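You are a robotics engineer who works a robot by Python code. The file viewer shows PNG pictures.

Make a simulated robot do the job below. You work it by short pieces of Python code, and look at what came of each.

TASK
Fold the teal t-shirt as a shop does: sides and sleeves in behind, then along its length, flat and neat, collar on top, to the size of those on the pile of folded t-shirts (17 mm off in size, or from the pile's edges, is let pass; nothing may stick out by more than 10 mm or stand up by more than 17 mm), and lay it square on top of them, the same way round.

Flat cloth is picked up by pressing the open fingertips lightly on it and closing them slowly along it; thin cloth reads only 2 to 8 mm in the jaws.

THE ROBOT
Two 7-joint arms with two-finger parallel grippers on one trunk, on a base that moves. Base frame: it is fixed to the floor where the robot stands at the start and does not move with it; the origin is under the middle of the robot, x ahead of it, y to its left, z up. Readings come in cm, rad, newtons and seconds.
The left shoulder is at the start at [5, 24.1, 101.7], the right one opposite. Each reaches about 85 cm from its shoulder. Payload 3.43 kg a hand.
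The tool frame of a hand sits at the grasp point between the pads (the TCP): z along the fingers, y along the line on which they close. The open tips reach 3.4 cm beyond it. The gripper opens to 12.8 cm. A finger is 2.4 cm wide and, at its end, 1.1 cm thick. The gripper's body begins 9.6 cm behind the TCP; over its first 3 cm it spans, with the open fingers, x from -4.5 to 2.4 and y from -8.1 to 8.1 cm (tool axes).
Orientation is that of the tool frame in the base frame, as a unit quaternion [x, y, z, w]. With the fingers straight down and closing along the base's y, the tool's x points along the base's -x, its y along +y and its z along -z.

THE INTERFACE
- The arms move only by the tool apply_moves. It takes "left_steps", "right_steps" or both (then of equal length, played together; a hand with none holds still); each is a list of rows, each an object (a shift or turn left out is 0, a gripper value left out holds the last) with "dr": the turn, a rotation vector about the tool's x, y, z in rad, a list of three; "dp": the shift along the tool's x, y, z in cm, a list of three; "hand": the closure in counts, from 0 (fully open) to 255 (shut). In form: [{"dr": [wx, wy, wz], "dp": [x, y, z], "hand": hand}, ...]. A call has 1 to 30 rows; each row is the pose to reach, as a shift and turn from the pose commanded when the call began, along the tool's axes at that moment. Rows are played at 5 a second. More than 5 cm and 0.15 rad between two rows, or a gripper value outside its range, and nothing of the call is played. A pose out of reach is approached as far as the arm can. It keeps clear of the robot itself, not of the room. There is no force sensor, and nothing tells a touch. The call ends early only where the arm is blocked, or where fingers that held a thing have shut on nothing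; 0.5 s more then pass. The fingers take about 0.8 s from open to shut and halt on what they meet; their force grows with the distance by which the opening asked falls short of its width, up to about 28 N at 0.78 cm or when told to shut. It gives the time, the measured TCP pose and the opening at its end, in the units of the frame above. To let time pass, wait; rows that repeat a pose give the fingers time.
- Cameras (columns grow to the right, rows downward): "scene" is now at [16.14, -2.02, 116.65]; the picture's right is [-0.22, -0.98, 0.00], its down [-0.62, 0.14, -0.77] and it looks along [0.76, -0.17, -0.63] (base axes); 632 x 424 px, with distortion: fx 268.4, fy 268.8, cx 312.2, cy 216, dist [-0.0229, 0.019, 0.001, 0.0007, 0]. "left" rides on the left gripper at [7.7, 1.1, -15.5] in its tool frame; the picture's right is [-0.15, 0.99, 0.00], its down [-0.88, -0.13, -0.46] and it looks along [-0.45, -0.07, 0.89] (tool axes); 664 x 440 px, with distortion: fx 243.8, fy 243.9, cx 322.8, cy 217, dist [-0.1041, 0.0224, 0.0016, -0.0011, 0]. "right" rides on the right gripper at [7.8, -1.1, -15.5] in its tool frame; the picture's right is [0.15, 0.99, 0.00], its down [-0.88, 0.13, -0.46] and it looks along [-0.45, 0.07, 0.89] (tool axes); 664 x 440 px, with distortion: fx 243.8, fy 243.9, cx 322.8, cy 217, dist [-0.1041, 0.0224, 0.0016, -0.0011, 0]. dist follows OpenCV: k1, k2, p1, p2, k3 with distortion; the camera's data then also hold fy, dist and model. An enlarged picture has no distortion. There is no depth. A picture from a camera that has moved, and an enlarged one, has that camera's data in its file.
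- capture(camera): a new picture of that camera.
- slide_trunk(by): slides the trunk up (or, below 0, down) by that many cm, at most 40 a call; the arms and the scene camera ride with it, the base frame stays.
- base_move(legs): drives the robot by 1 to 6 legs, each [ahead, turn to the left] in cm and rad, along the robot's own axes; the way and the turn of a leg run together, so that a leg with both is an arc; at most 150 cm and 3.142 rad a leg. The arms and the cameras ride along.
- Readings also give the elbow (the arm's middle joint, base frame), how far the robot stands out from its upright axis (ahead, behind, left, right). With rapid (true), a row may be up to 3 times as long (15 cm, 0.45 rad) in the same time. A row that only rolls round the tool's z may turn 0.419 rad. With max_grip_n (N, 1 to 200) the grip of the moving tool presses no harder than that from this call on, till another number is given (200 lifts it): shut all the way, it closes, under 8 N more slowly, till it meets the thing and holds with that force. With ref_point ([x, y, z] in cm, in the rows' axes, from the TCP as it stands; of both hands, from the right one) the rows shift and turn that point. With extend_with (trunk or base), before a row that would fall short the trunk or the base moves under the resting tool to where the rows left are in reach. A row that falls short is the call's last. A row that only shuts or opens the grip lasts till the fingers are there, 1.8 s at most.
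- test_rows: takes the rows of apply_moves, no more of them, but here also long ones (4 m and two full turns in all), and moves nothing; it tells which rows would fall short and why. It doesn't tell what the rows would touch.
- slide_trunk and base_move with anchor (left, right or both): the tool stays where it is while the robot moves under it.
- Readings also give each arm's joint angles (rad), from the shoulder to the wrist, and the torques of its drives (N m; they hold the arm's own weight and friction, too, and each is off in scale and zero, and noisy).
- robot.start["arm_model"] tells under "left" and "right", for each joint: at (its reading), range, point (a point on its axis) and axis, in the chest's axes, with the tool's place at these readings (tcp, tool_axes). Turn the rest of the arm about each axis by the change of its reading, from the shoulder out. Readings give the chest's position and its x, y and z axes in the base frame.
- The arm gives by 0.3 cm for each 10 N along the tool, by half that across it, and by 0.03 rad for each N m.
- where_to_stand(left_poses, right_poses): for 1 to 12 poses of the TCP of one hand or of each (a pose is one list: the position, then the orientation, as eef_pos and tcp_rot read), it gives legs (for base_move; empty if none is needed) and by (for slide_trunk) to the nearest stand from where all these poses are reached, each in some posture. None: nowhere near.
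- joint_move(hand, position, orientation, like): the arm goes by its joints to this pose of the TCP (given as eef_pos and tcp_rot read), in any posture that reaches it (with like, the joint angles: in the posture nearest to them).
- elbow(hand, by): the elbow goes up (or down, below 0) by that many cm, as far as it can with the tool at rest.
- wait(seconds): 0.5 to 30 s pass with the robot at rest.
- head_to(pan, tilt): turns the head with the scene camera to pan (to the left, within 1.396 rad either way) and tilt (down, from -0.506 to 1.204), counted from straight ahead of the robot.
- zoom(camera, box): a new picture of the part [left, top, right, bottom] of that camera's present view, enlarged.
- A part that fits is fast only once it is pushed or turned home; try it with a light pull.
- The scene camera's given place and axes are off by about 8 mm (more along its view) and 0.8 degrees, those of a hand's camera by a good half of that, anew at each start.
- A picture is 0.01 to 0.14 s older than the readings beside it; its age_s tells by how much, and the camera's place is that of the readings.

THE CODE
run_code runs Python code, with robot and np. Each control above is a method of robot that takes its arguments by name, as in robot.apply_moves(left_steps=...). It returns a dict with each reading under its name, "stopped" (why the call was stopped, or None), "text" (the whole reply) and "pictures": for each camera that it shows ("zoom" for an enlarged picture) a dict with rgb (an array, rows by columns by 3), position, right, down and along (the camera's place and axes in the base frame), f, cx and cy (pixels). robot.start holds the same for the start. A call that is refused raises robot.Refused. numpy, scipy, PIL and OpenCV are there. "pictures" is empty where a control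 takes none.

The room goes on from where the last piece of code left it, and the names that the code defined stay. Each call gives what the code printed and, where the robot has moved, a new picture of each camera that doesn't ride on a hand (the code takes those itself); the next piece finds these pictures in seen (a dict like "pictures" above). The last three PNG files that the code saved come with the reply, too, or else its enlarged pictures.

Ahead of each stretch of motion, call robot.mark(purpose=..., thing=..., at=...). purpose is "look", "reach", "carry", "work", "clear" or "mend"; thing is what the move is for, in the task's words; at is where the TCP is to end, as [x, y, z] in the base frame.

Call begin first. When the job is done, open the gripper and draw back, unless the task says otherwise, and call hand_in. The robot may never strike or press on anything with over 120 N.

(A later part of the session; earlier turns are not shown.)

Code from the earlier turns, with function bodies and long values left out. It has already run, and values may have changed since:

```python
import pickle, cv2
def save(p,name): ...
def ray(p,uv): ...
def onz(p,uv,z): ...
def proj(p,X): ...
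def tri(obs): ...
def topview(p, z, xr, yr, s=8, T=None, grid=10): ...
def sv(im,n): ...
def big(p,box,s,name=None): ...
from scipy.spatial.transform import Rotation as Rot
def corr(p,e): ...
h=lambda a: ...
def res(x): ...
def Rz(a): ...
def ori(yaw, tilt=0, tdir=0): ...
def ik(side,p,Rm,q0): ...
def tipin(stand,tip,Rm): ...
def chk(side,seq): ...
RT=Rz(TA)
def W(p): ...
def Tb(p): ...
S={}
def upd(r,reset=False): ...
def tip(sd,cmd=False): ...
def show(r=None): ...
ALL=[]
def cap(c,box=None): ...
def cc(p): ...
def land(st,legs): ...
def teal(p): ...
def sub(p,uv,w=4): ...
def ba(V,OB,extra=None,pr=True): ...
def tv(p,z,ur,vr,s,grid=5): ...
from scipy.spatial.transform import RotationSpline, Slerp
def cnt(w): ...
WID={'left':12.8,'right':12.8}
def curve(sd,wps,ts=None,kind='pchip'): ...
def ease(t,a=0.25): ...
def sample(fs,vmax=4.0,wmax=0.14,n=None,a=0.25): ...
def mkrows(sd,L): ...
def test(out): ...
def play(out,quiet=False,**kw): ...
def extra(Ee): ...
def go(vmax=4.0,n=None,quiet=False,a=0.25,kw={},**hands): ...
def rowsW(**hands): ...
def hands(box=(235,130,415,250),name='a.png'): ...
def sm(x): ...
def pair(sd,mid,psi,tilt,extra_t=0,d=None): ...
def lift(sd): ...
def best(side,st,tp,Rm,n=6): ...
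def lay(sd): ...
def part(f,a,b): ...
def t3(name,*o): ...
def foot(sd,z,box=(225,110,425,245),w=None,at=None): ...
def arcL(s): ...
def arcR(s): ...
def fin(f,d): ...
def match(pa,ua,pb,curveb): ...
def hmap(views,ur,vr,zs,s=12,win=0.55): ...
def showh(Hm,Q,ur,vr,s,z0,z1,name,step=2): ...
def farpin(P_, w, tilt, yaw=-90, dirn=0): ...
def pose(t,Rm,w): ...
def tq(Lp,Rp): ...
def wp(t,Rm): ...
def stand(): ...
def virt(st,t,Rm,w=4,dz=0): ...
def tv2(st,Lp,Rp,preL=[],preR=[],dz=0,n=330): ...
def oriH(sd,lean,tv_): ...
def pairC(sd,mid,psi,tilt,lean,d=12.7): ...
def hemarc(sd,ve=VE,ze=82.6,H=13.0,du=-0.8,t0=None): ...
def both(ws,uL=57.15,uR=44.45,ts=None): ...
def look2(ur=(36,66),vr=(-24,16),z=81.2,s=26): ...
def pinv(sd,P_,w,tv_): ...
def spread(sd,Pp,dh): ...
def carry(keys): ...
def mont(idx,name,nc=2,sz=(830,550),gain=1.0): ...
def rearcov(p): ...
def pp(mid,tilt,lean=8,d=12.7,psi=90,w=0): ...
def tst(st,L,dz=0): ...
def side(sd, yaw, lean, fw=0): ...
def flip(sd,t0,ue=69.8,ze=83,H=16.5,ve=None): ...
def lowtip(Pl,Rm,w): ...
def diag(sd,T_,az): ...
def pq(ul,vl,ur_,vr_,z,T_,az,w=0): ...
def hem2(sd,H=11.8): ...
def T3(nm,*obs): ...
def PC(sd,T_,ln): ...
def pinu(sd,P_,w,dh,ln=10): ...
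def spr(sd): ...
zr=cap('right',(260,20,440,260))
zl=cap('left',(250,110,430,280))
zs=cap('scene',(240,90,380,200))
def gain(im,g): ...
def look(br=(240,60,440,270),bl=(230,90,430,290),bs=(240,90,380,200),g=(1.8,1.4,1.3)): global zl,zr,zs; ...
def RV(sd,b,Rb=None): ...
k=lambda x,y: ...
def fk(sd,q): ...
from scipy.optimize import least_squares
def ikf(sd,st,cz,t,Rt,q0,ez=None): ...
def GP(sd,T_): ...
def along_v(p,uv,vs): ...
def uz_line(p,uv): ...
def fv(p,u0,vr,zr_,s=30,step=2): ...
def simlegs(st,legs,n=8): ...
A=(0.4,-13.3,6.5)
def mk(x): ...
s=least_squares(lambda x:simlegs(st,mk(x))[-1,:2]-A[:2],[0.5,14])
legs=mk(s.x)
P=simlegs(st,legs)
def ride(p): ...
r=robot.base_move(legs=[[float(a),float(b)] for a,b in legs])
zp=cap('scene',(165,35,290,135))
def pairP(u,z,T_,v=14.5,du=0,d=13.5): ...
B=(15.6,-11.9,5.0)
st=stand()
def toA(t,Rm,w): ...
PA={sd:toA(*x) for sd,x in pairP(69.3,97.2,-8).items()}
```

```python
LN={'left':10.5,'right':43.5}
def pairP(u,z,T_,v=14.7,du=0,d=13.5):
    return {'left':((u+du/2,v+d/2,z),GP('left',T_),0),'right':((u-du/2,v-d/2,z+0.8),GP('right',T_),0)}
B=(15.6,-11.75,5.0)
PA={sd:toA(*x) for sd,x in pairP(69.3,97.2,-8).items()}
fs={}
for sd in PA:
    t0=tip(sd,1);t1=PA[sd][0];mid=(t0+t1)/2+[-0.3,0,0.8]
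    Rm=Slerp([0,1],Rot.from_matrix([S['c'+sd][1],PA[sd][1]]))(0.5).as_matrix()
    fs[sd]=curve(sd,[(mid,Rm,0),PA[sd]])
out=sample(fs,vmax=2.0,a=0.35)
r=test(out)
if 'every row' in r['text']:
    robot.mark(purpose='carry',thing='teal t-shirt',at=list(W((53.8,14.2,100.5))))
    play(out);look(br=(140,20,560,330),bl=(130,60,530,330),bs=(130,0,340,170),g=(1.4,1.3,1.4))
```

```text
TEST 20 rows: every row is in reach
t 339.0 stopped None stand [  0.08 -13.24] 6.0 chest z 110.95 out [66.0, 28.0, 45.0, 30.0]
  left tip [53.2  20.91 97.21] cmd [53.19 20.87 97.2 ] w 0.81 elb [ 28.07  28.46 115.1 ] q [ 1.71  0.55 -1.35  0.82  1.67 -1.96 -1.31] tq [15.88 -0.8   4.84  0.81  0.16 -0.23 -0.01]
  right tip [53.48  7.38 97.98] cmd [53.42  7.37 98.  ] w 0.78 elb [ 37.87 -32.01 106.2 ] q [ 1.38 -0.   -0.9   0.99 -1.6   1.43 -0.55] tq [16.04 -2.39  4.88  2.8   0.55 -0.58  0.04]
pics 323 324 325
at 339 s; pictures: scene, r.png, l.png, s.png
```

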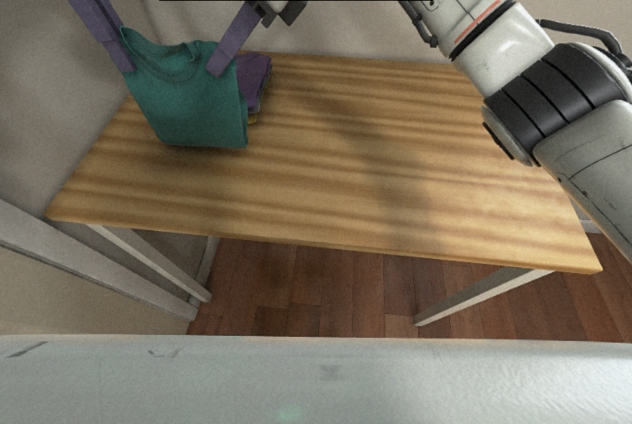

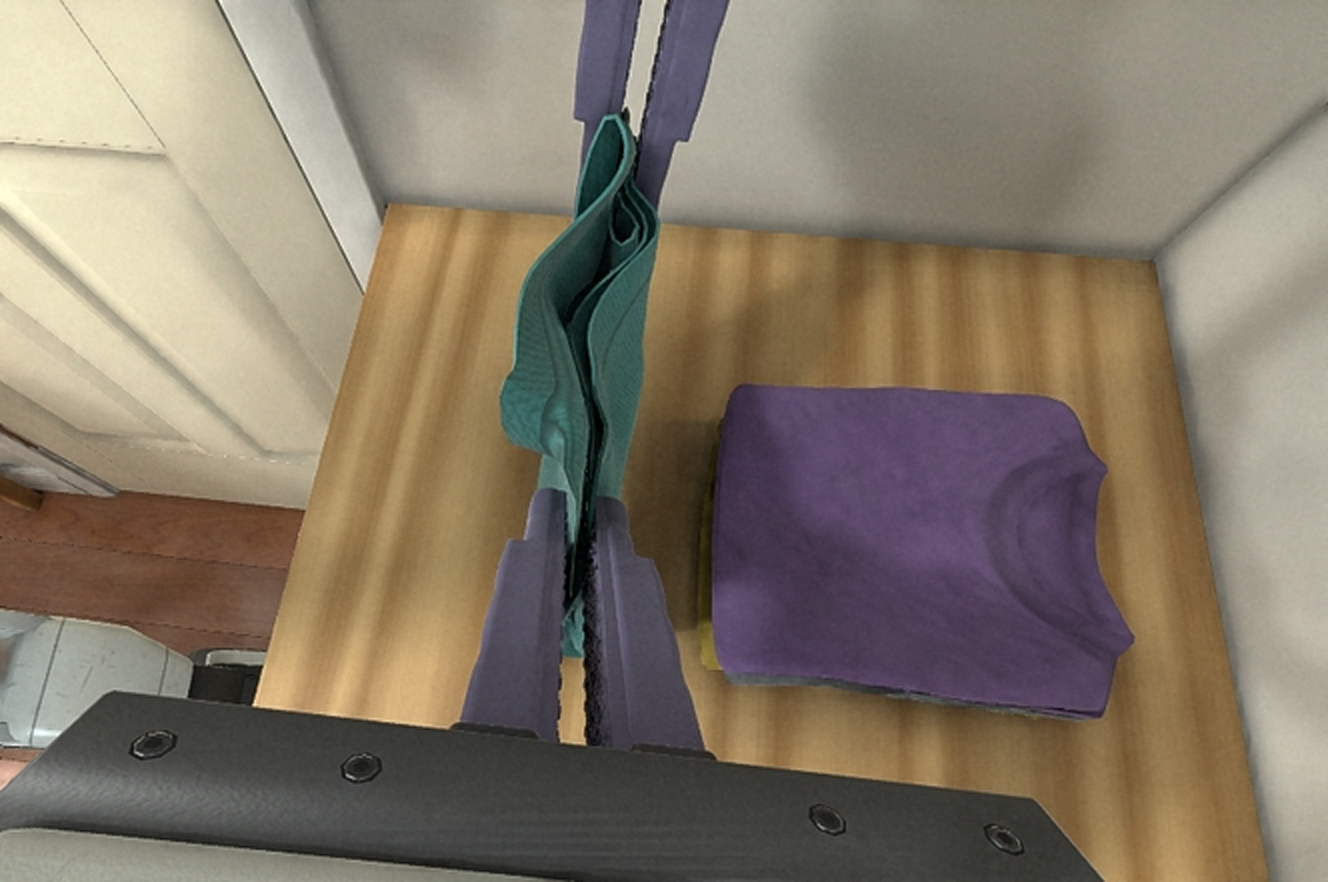

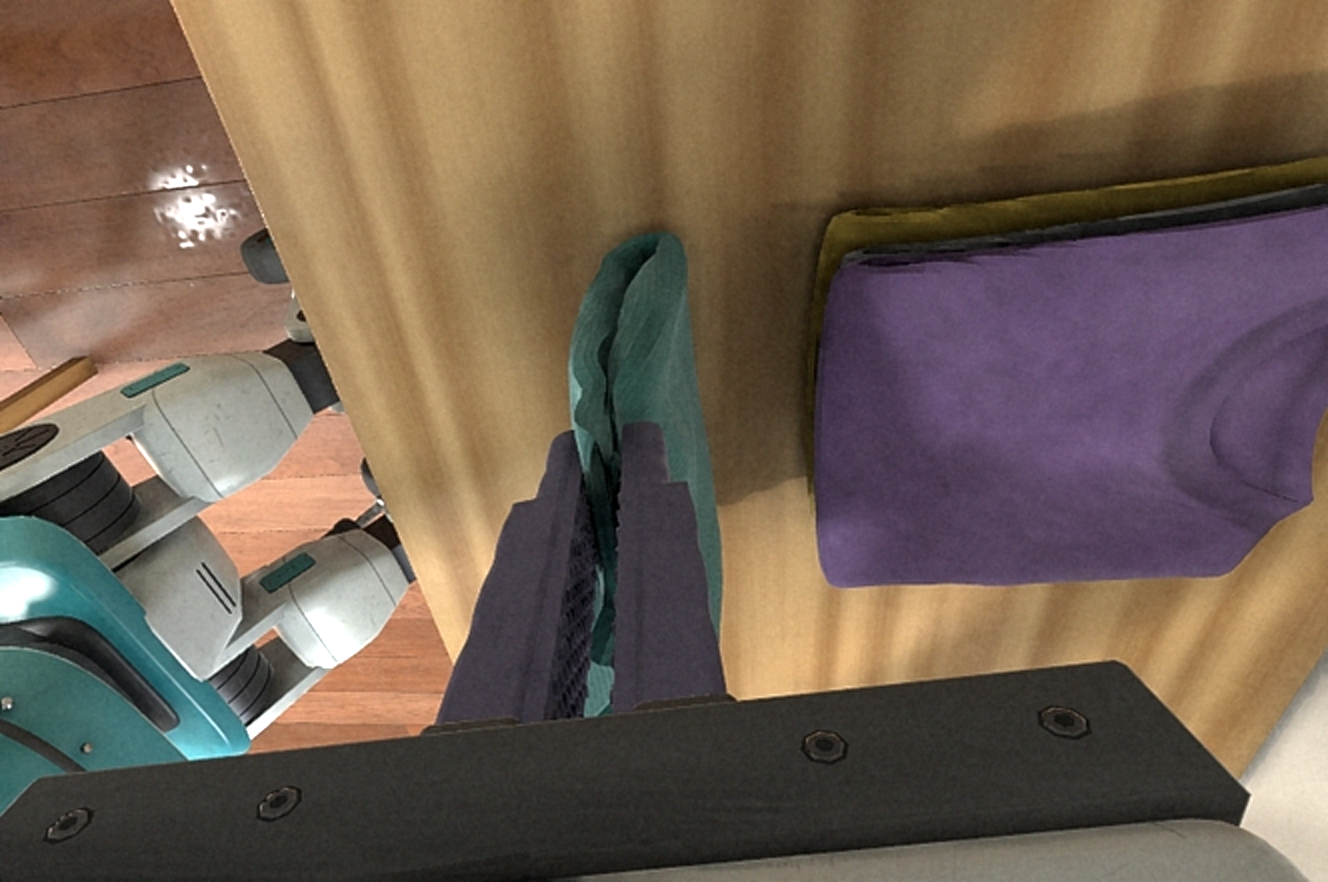

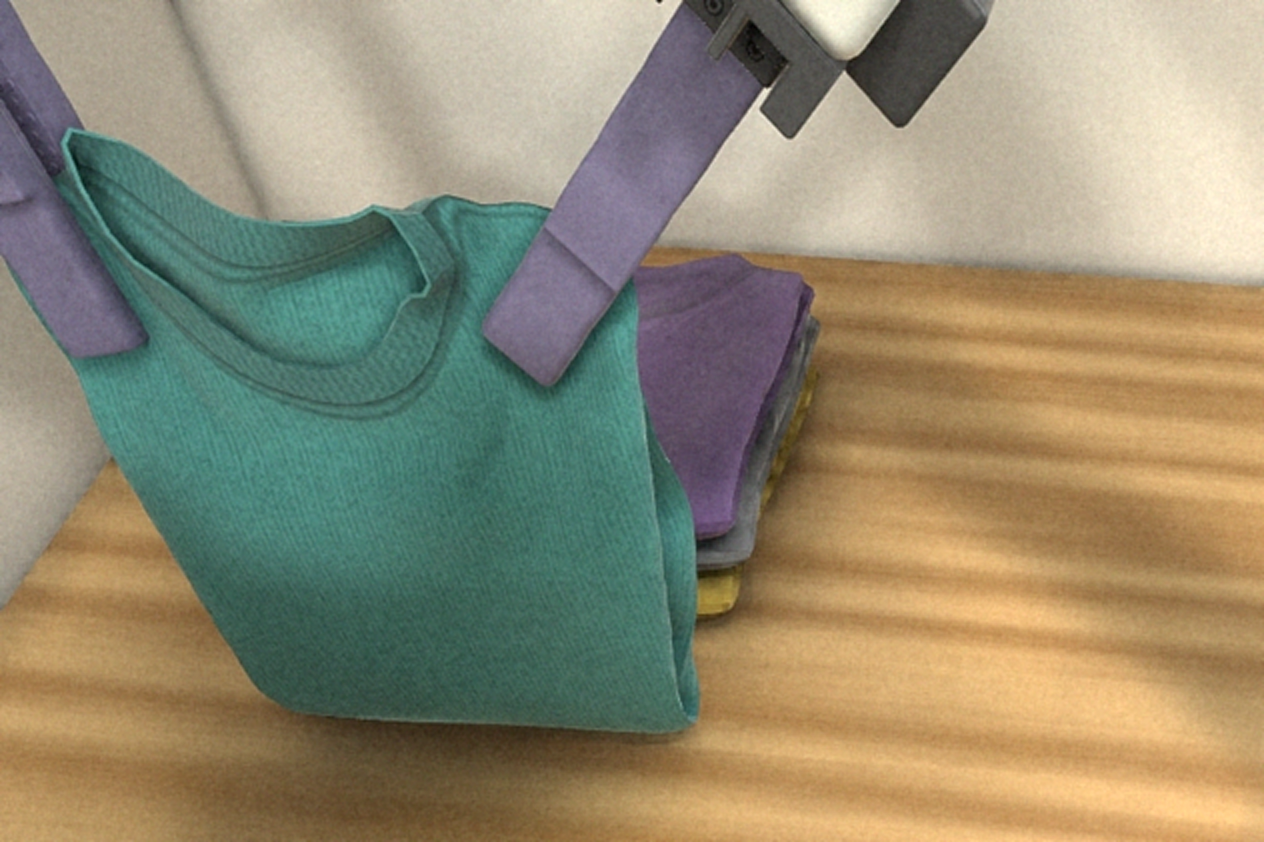

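```python
T3('crestL',(zs,h((272,700))),(zl,h((650,234))))
print(Tb(onz(cc(zs),h((688,729)),81.2)),Tb(onz(cc(zs),h((480,724)),81.2)))
a=ALL[322]
print('table left edge',Tb(onz(cc(zr),[h((388,206)),h((1155,262))],79.8)).round(1))
# casing edges: lines are vertical, so intersect plan directions from two cameras
def plan(p,uv):
    r_=Tb(ray(cc(p),uv)[0]);return Tb(cc(p)['position'])[:2],r_[:2]/np.linalg.norm(r_[:2])
def inter(a,b):
    t=np.linalg.solve(np.c_[a[1],-b[1]],b[0]-a[0]);return (a[0]+a[1]*t[0]).round(1)
o317=ALL[317]
print('casing near edge',inter(plan(zr,h((262,87))),plan(o317,h((478,200)))),'far edge',inter(plan(zr,h((335,100))),plan(o317,h((533,100)))))
sv(gain(fv(zs,53.0,(0,28),(78,106),30),1.4),'s.png')
```

```text
crestL [52.71 23.05 81.61] [0.39, 0.39]
[[53.23  5.5  81.2 ]] [[52.46 14.34 81.2 ]]
table left edge [[33.8 39.4 79.8]
 [92.1 40.  79.8]]
casing near edge [27.4 40.3] far edge [32.9 39.2]
at 339 s; pictures: s.png
```

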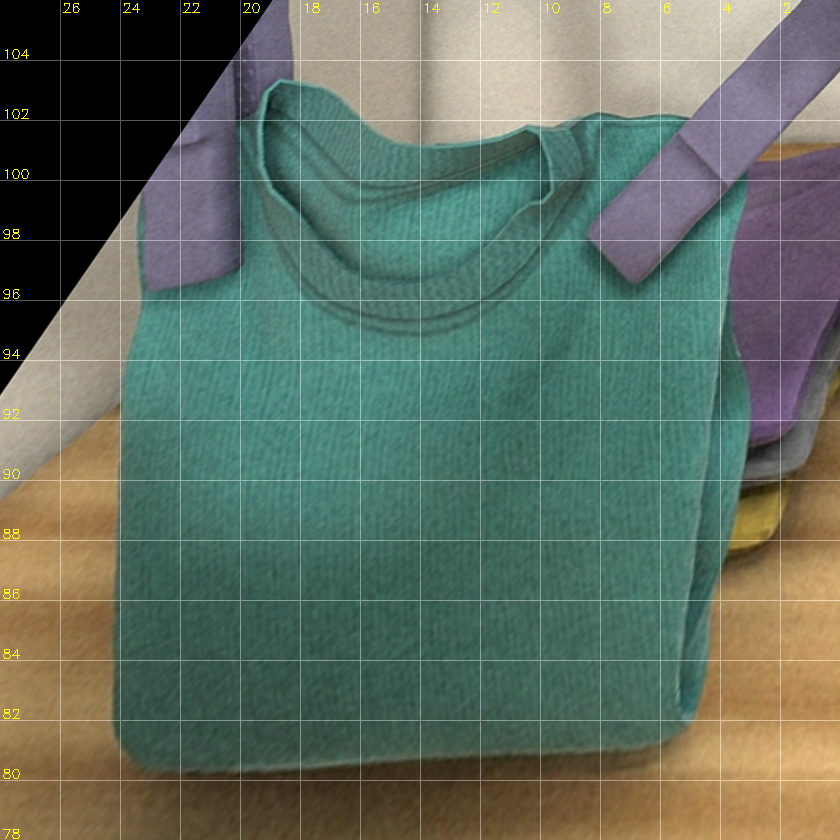

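```python
robot.mark(purpose='carry',thing='teal t-shirt',at=list(W((69.8,14.2,100.5))))
r=robot.base_move(legs=[[15.6,float(np.radians(-1.5))]]);upd(r,True);WID['left']=WID['right']=0;show();print(r['text'][:200])
look(br=(140,60,520,330),bl=(130,40,530,330),bs=(70,0,300,200),g=(1.6,1.5,1.5))
```

```text
t 340.8 stopped None stand [ 16.01 -11.79] 4.7 chest z 110.94 out [66.0, 28.0, 45.0, 30.0]
  left tip [69.69 20.98 97.16] cmd [69.69 20.98 97.16] w 0.81 elb [ 44.65  29.22 115.1 ] q [ 1.71  0.55 -1.35  0.82  1.68 -1.96 -1.31] tq [15.37 -0.61  4.78  0.59  0.16 -0.14 -0.09]
  right tip [69.62  7.5  98.  ] cmd [69.62  7.5  98.  ] w 0.78 elb [ 53.17 -31.48 106.3 ] q [ 1.38 -0.   -0.9   0.99 -1.6   1.43 -0.55] tq [15.49 -1.96  5.02  2.67  0.61 -0.49  0.05]
t: 340.8
left_eef_pos: [56.36, 47.03, 100.47]
left_tcp_rot: [0.549, 0.828, -0.109, 0.039]
left_width: 0.81
left_joint angles: [1.707, 0.552, -1.351, 0.819, 1.679, -1.957, -1.309]
left_joint torques: [
pics 326 327 328
at 341 s; pictures: scene, r.png, l.png, s.png
```

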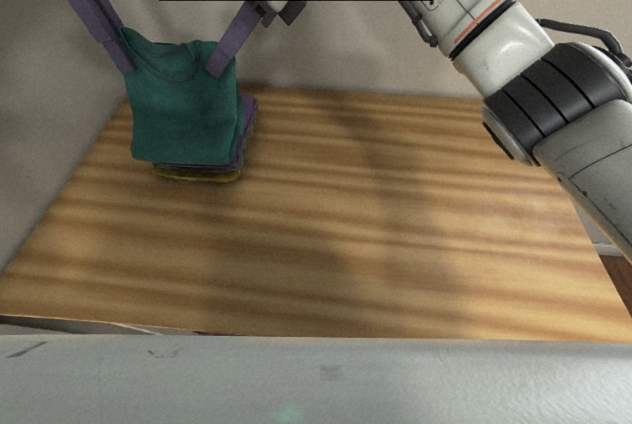

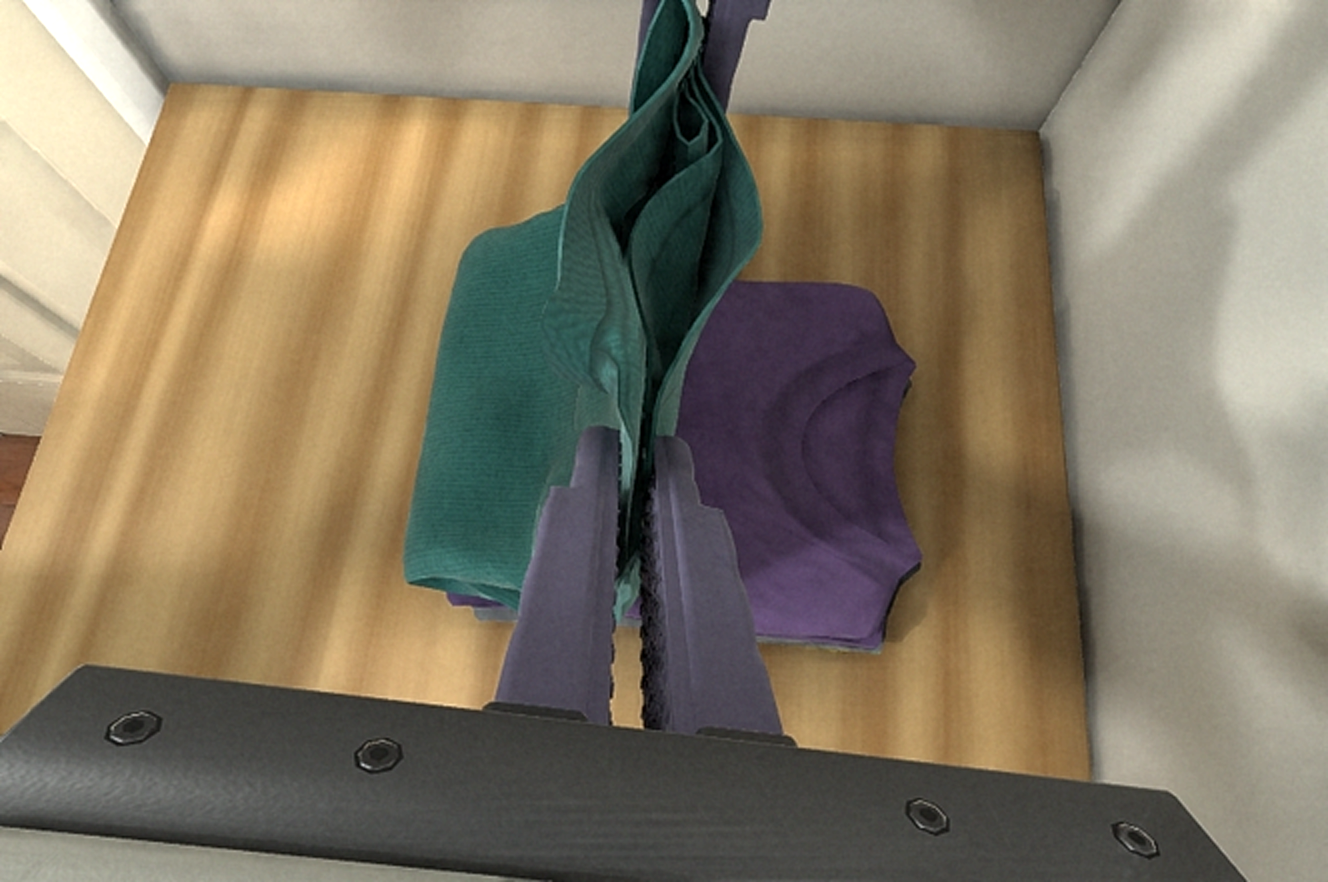

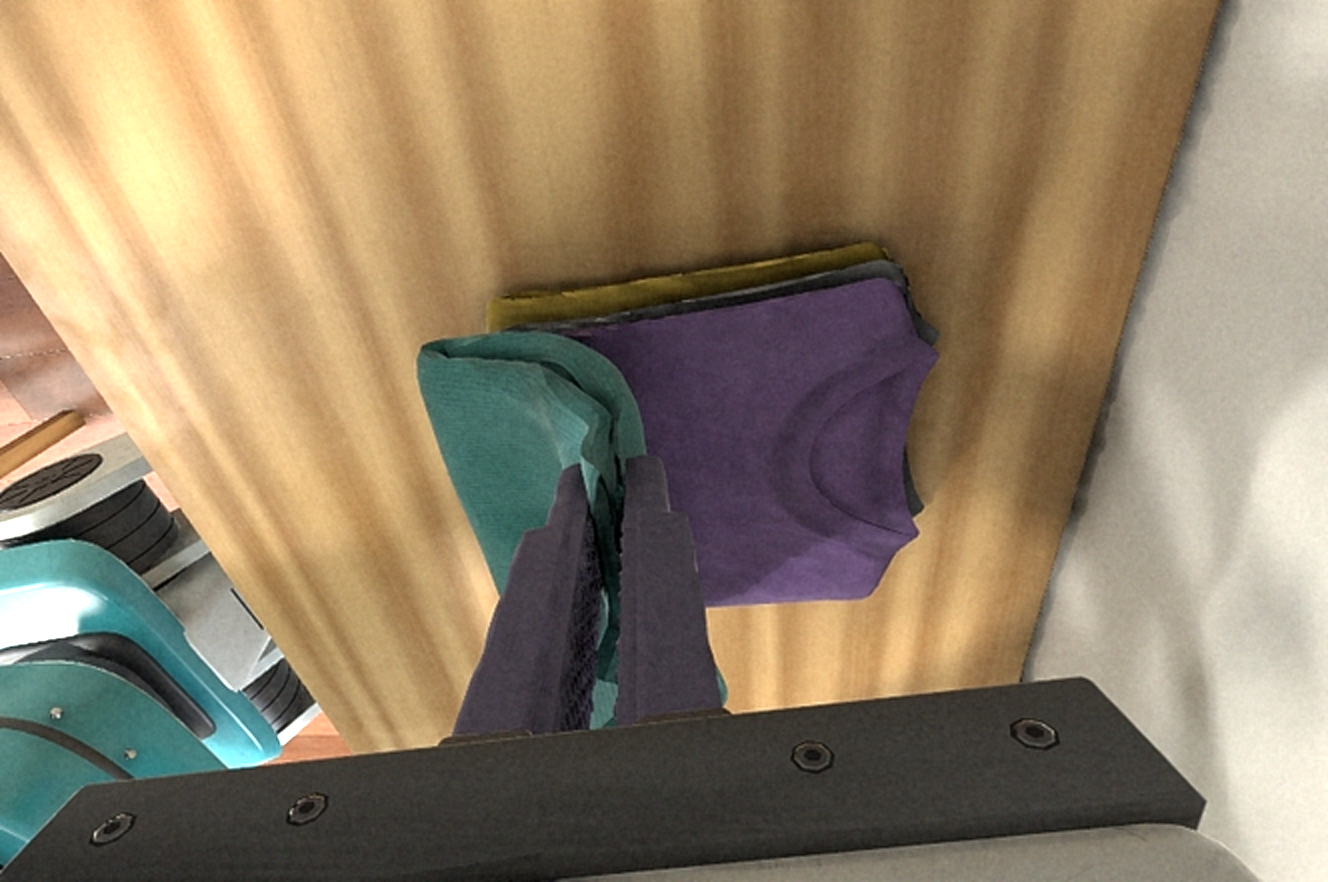

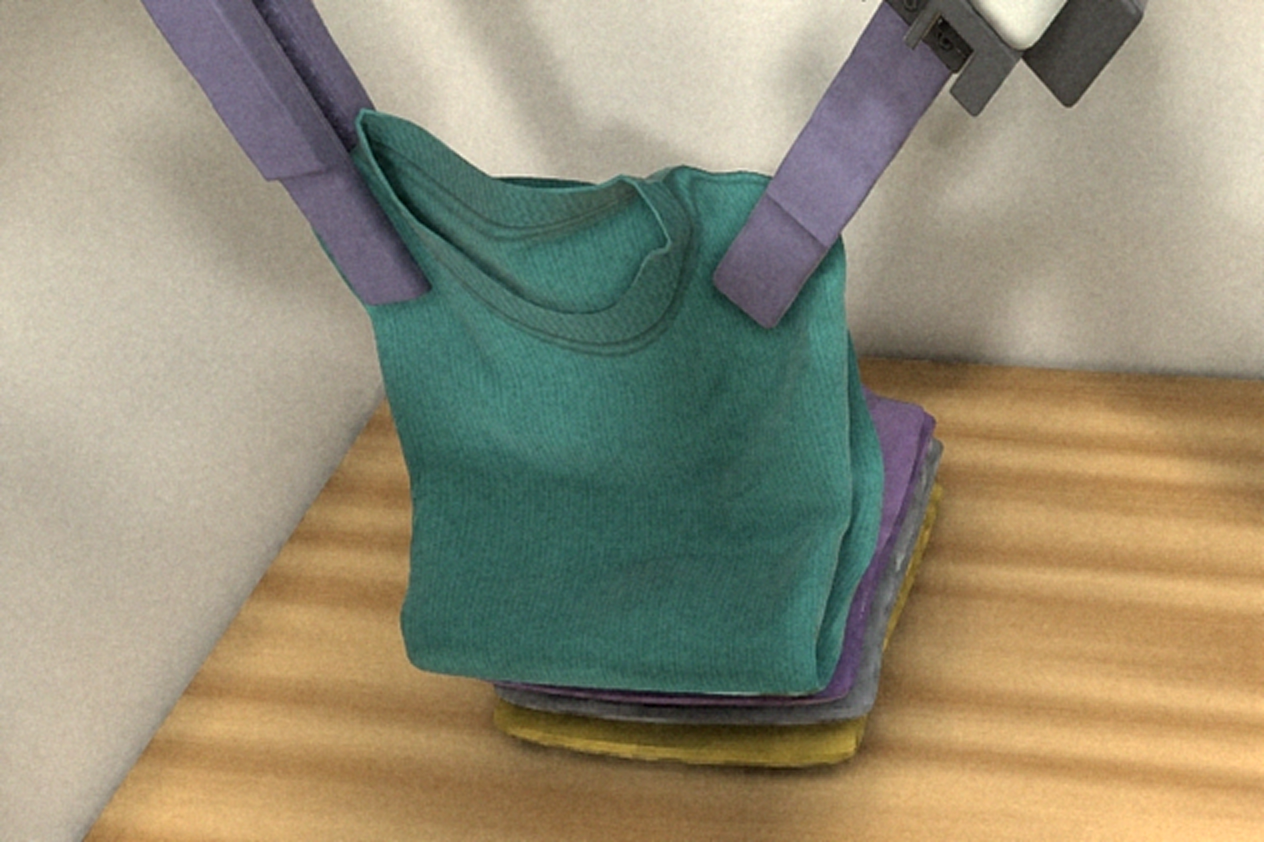

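```python
T3('crestL',(zs,h((412,660))),(zl,h((420,352))),(zr,h((470,243))))
T3('crestR',(zs,h((820,688))),(zr,h((408,582))))
T3('pile near R',(zs,h((845,696))),(zr,h((449,600))))
T3('collar tip R pile',(zl,h((918,535))),(zr,h((921,563))))
T3('collar tip L pile',(zl,h((938,352))),(zr,h((915,366))))
T3('shoulder R pile',(zl,h((868,598))),(zr,h((876,636))),(zs,h((922,408))))
T3('hem half R bulge',(zs,h((882,470))),(zr,h((618,618))))
sv(gain(np.hstack([tv(zl,86.5,(54,88),(0,28),22,2),tv(zr,86.5,(54,88),(0,28),22,2)]),1.6),'l.png')
```

```text
crestL [59.65 22.58 87.21] [0.19, 0.04, 0.21]
crestR [59.85  5.4  86.95] [0.13, 0.13]
pile near R [61.16  5.13 84.98] [0.12, 0.12]
collar tip R pile [82.44  9.1  84.88] [0.03, 0.03]
collar tip L pile [82.24 19.28 84.8 ] [0.08, 0.08]
shoulder R pile [80.09  5.34 85.59] [0.11, 0.17, 0.1]
hem half R bulge [69.32  4.19 90.26] [0.16, 0.16]
at 341 s; pictures: l.png
```

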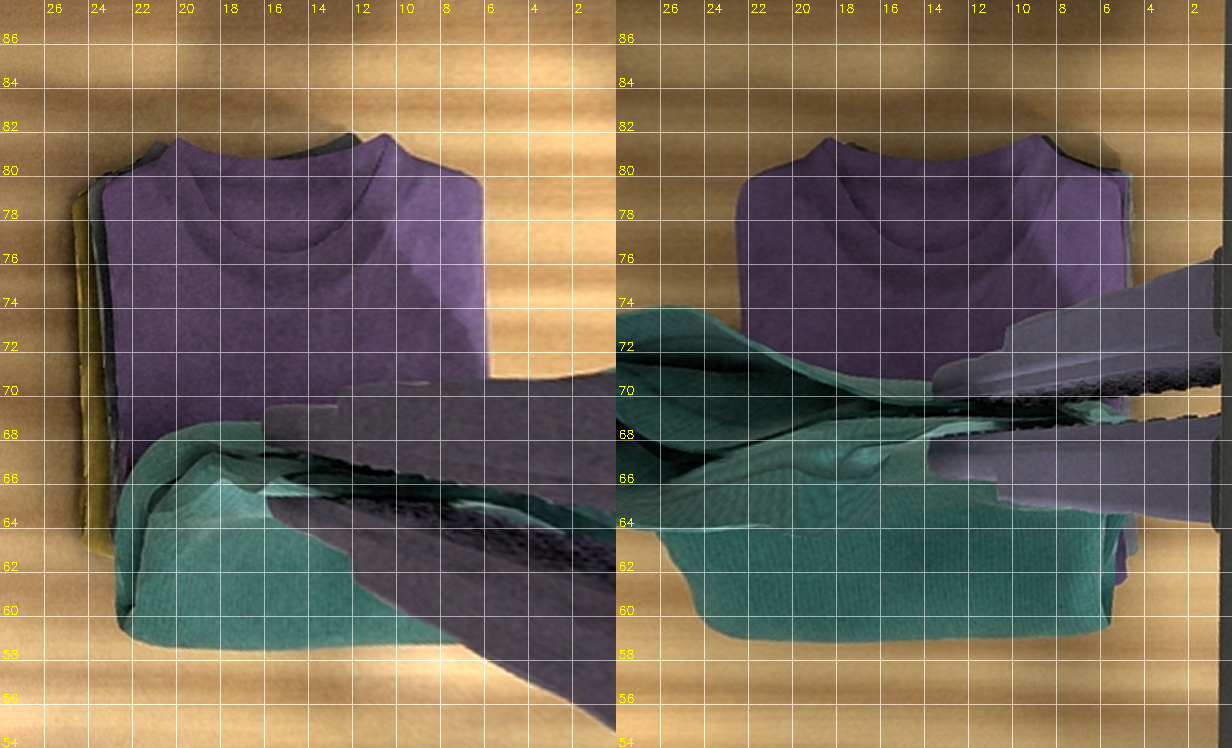

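```python
K=[pairP(72.3,94.3,-6,14.5),pairP(74.7,90.4,-3,14.85)]
out=sample({sd:curve(sd,[k_[sd] for k_ in K]) for sd in('left','right')},vmax=1.0,a=0.3)
r=test(out)
if 'every row' in r['text']:
    robot.mark(purpose='carry',thing='teal t-shirt',at=list(W((74.9,14.4,93.6))))
    play(out);look(br=(100,60,520,330),bl=(90,40,530,330),bs=(90,30,300,200),g=(1.7,1.6,1.6))
```

```text
TEST 13 rows: every row is in reach
t 344.4 stopped None stand [ 16.06 -11.79] 4.7 chest z 110.94 out [69.0, 28.0, 42.0, 30.0]
  left tip [74.62 21.61 90.37] cmd [74.7 21.6 90.4] w 0.81 elb [ 46.42  26.96 112.4 ] q [ 1.61  0.47 -1.35  0.64  1.59 -1.77 -1.45] tq [15.98  0.26  4.42  1.26  0.18  0.08  0.01]
  right tip [74.7   8.11 91.21] cmd [74.7  8.1 91.2] w 0.78 elb [ 52.54 -28.83 105.4 ] q [ 1.35 -0.09 -0.94  0.71 -1.63  1.31 -0.83] tq [16.32 -1.91  4.27  3.34  0.59 -0.4   0.06]
pics 329 330 331
at 344 s; pictures: scene, r.png, l.png, s.png
```

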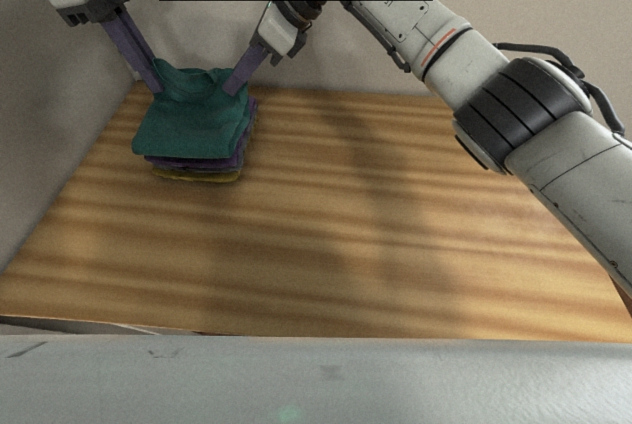

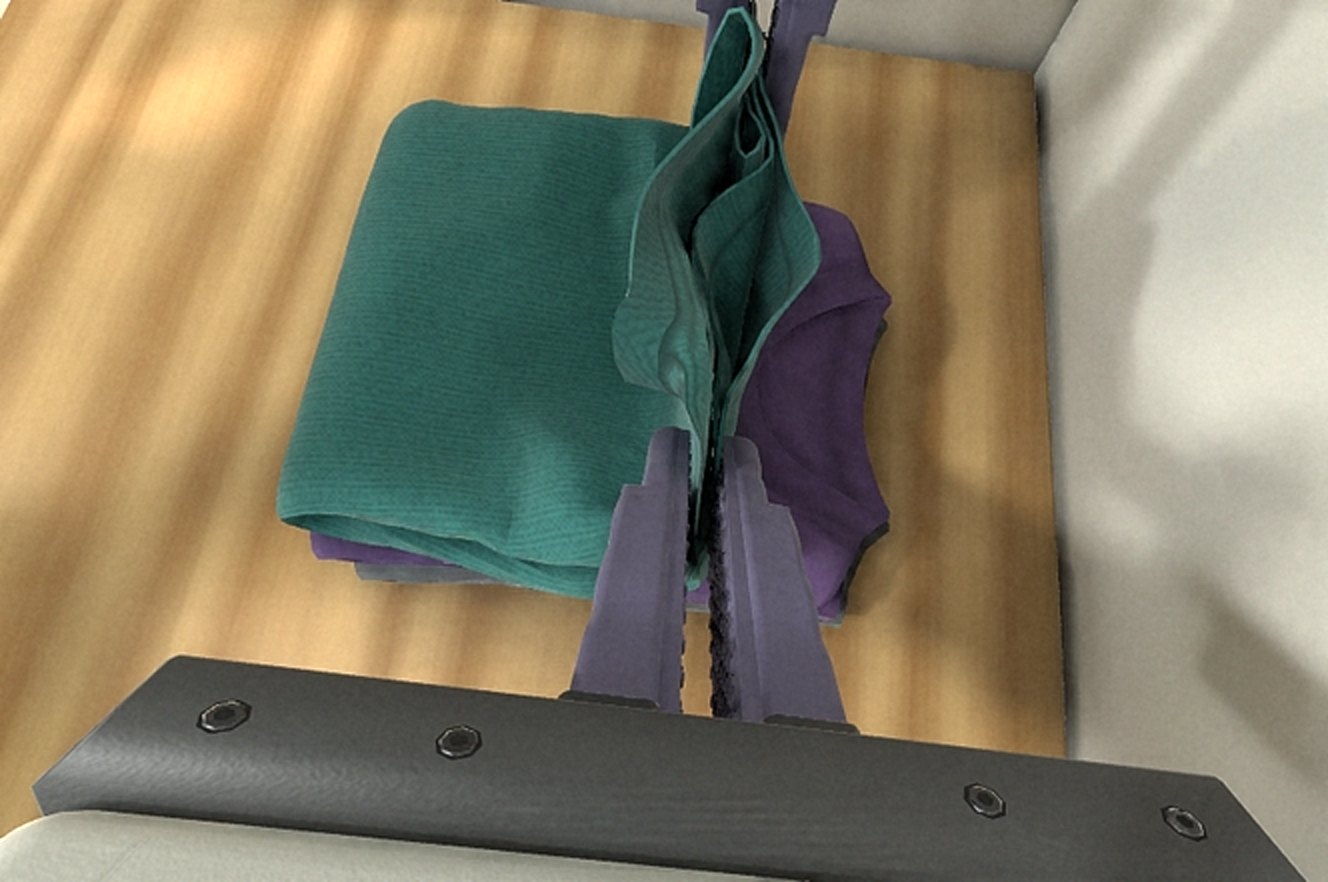

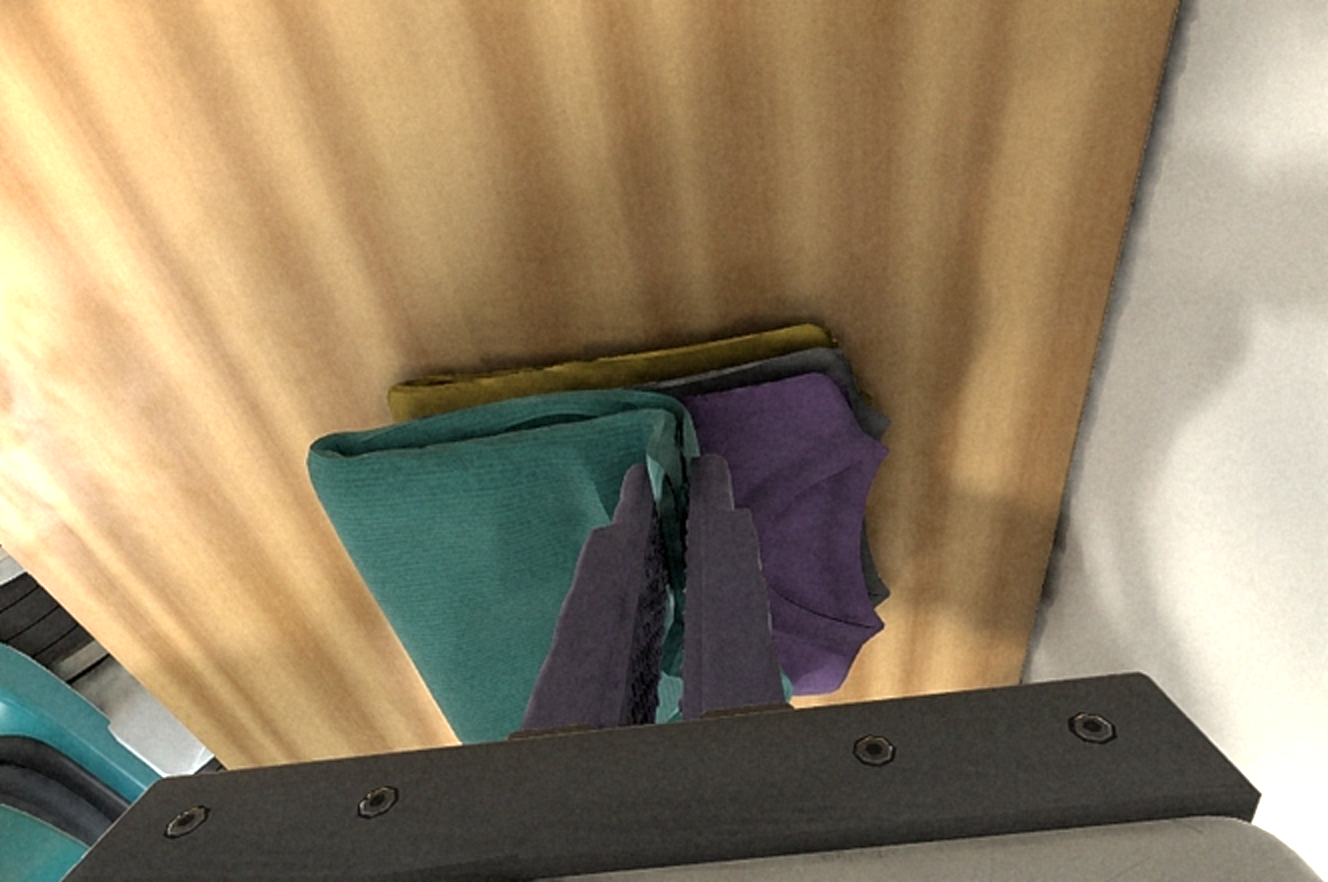

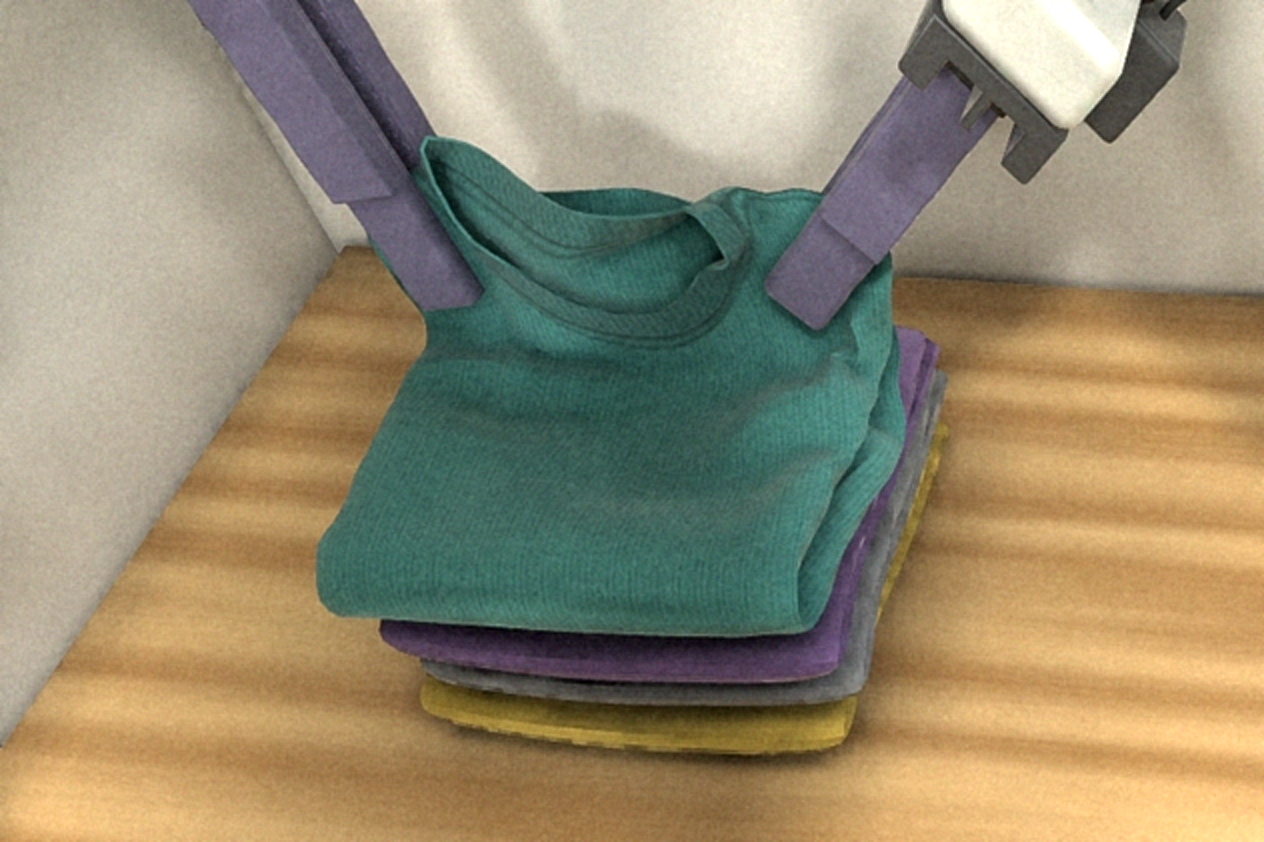

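```python
T3('crestL',(zs,h((322,590))),(zl,h((312,455))),(zr,h((415,104))))
T3('crestR',(zs,h((803,625))),(zr,h((280,516))))
T3('hem half R bulge',(zs,h((903,440))),(zr,h((575,597))))
T3('hem mid outer',(zr,h((820,255))),(zl,h((790,690))))
sv(gain(np.hstack([tv(zl,87.3,(54,88),(0,28),22,2),tv(zr,87.3,(54,88),(0,28),22,2)]),1.7),'l.png')
Hm,Q=hmap([zs,zl,zr],(56,84),(1,27),np.arange(84,92,0.1))
showh(Hm,Q,(56,84),(1,27),12,85.5,90.5,'r.png')
```

```text
crestL [61.35 23.22 87.64] [0.36, 0.19, 0.4]
crestR [61.04  5.66 87.55] [0.22, 0.22]
hem half R bulge [71.16  4.2  87.24] [0.17, 0.17]
hem mid outer [77.58 14.76 92.91] [0.05, 0.05]
at 344 s; pictures: l.png, r.png
```

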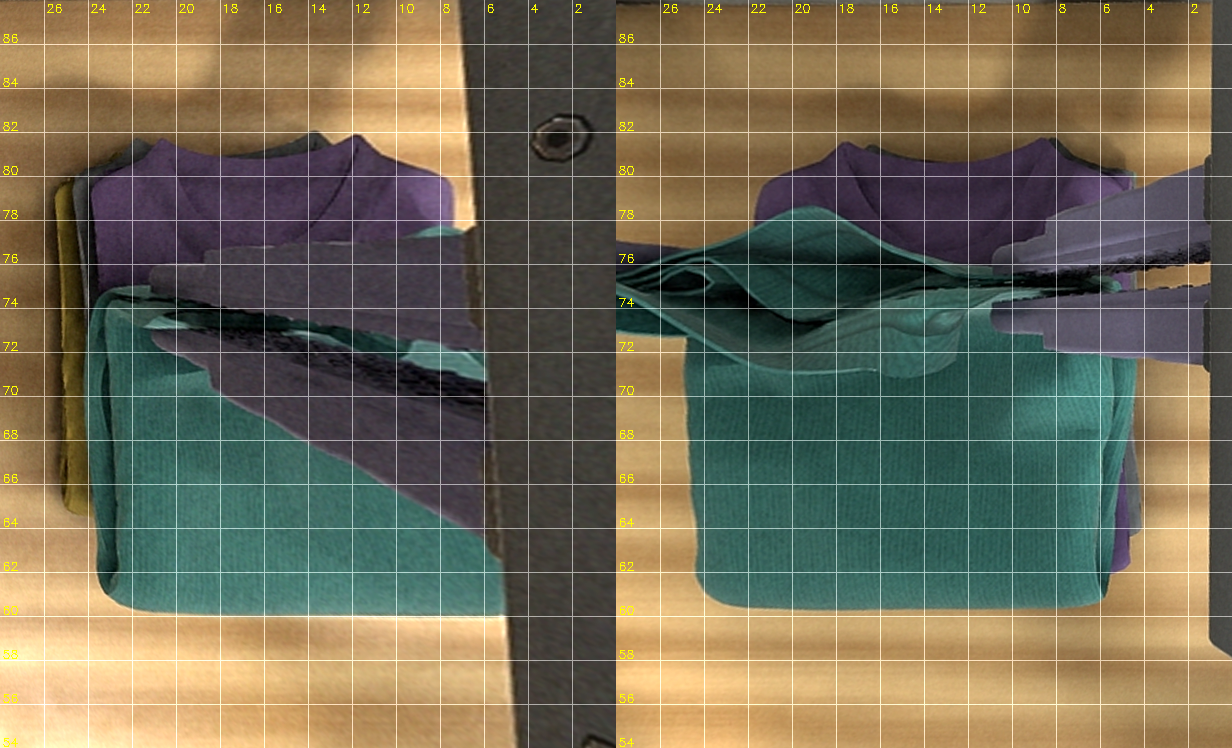

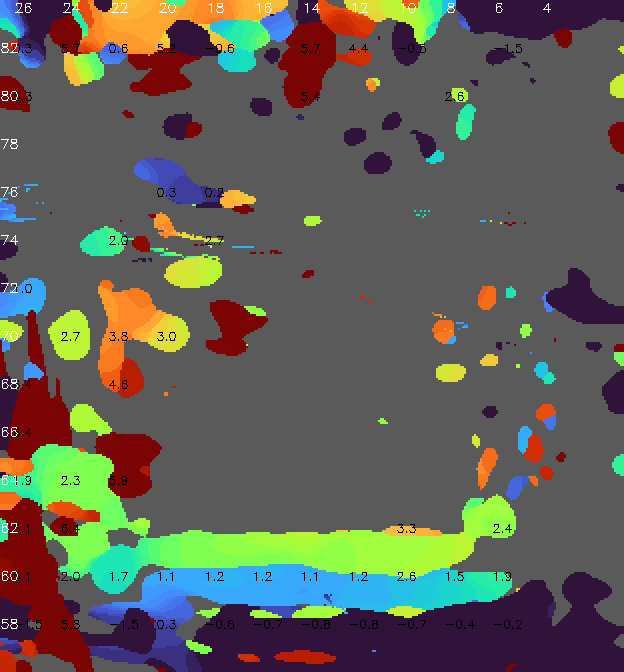

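```python
def nearP(sd,P_,T_,w,ln=None):
    Rm=PC(sd,T_,LN[sd] if ln is None else ln);y=Rm[:,1]*np.sign(Rm[0,1]);return np.array(P_,float)+y*w/2,Rm,w
rows={}
for sd,v,z in(('left',21.6,90.4),('right',8.1,91.2)):
    L=[(tip(sd,1),None,2.2)]*3
    for i in range(1,8):
        s=i/7;L.append(nearP(sd,(73.6+0.2*s,v,z),-3+9*s,2.2+6.3*s))
    L.append(L[-1]);rows[sd]=L
out=rowsW(**rows)
r=test(out)
if 'every row' in r['text']:
    robot.mark(purpose='work',thing='collar end of the teal t-shirt',at=list(W((77.7,14.4,94))))
    play(out);look(br=(60,60,520,330),bl=(60,40,530,330),bs=(90,30,300,200),g=(1.7,1.6,1.6))
```

```text
TEST 11 rows: every row is in reach
t 351.9 stopped None stand [ 16.06 -11.79] 4.7 chest z 110.95 out [70.0, 28.0, 44.0, 30.0]
  left tip [78.03 21.64 90.83] cmd [78.03 21.6  90.84] w 8.49 elb [ 45.66  28.26 112.  ] q [ 1.59  0.51 -1.32  0.73  1.55 -1.63 -1.43] tq [16.12  0.51  4.53  1.49  0.12  0.23  0.02]
  right tip [78.05  8.06 91.66] cmd [78.03  8.1  91.64] w 8.46 elb [ 52.62 -28.65 106.  ] q [ 1.37 -0.09 -0.96  0.68 -1.68  1.22 -0.93] tq [16.06 -2.09  4.11  3.36  0.55 -0.54  0.02]
pics 332 333 334
at 352 s; pictures: scene, r.png, l.png, s.png
```

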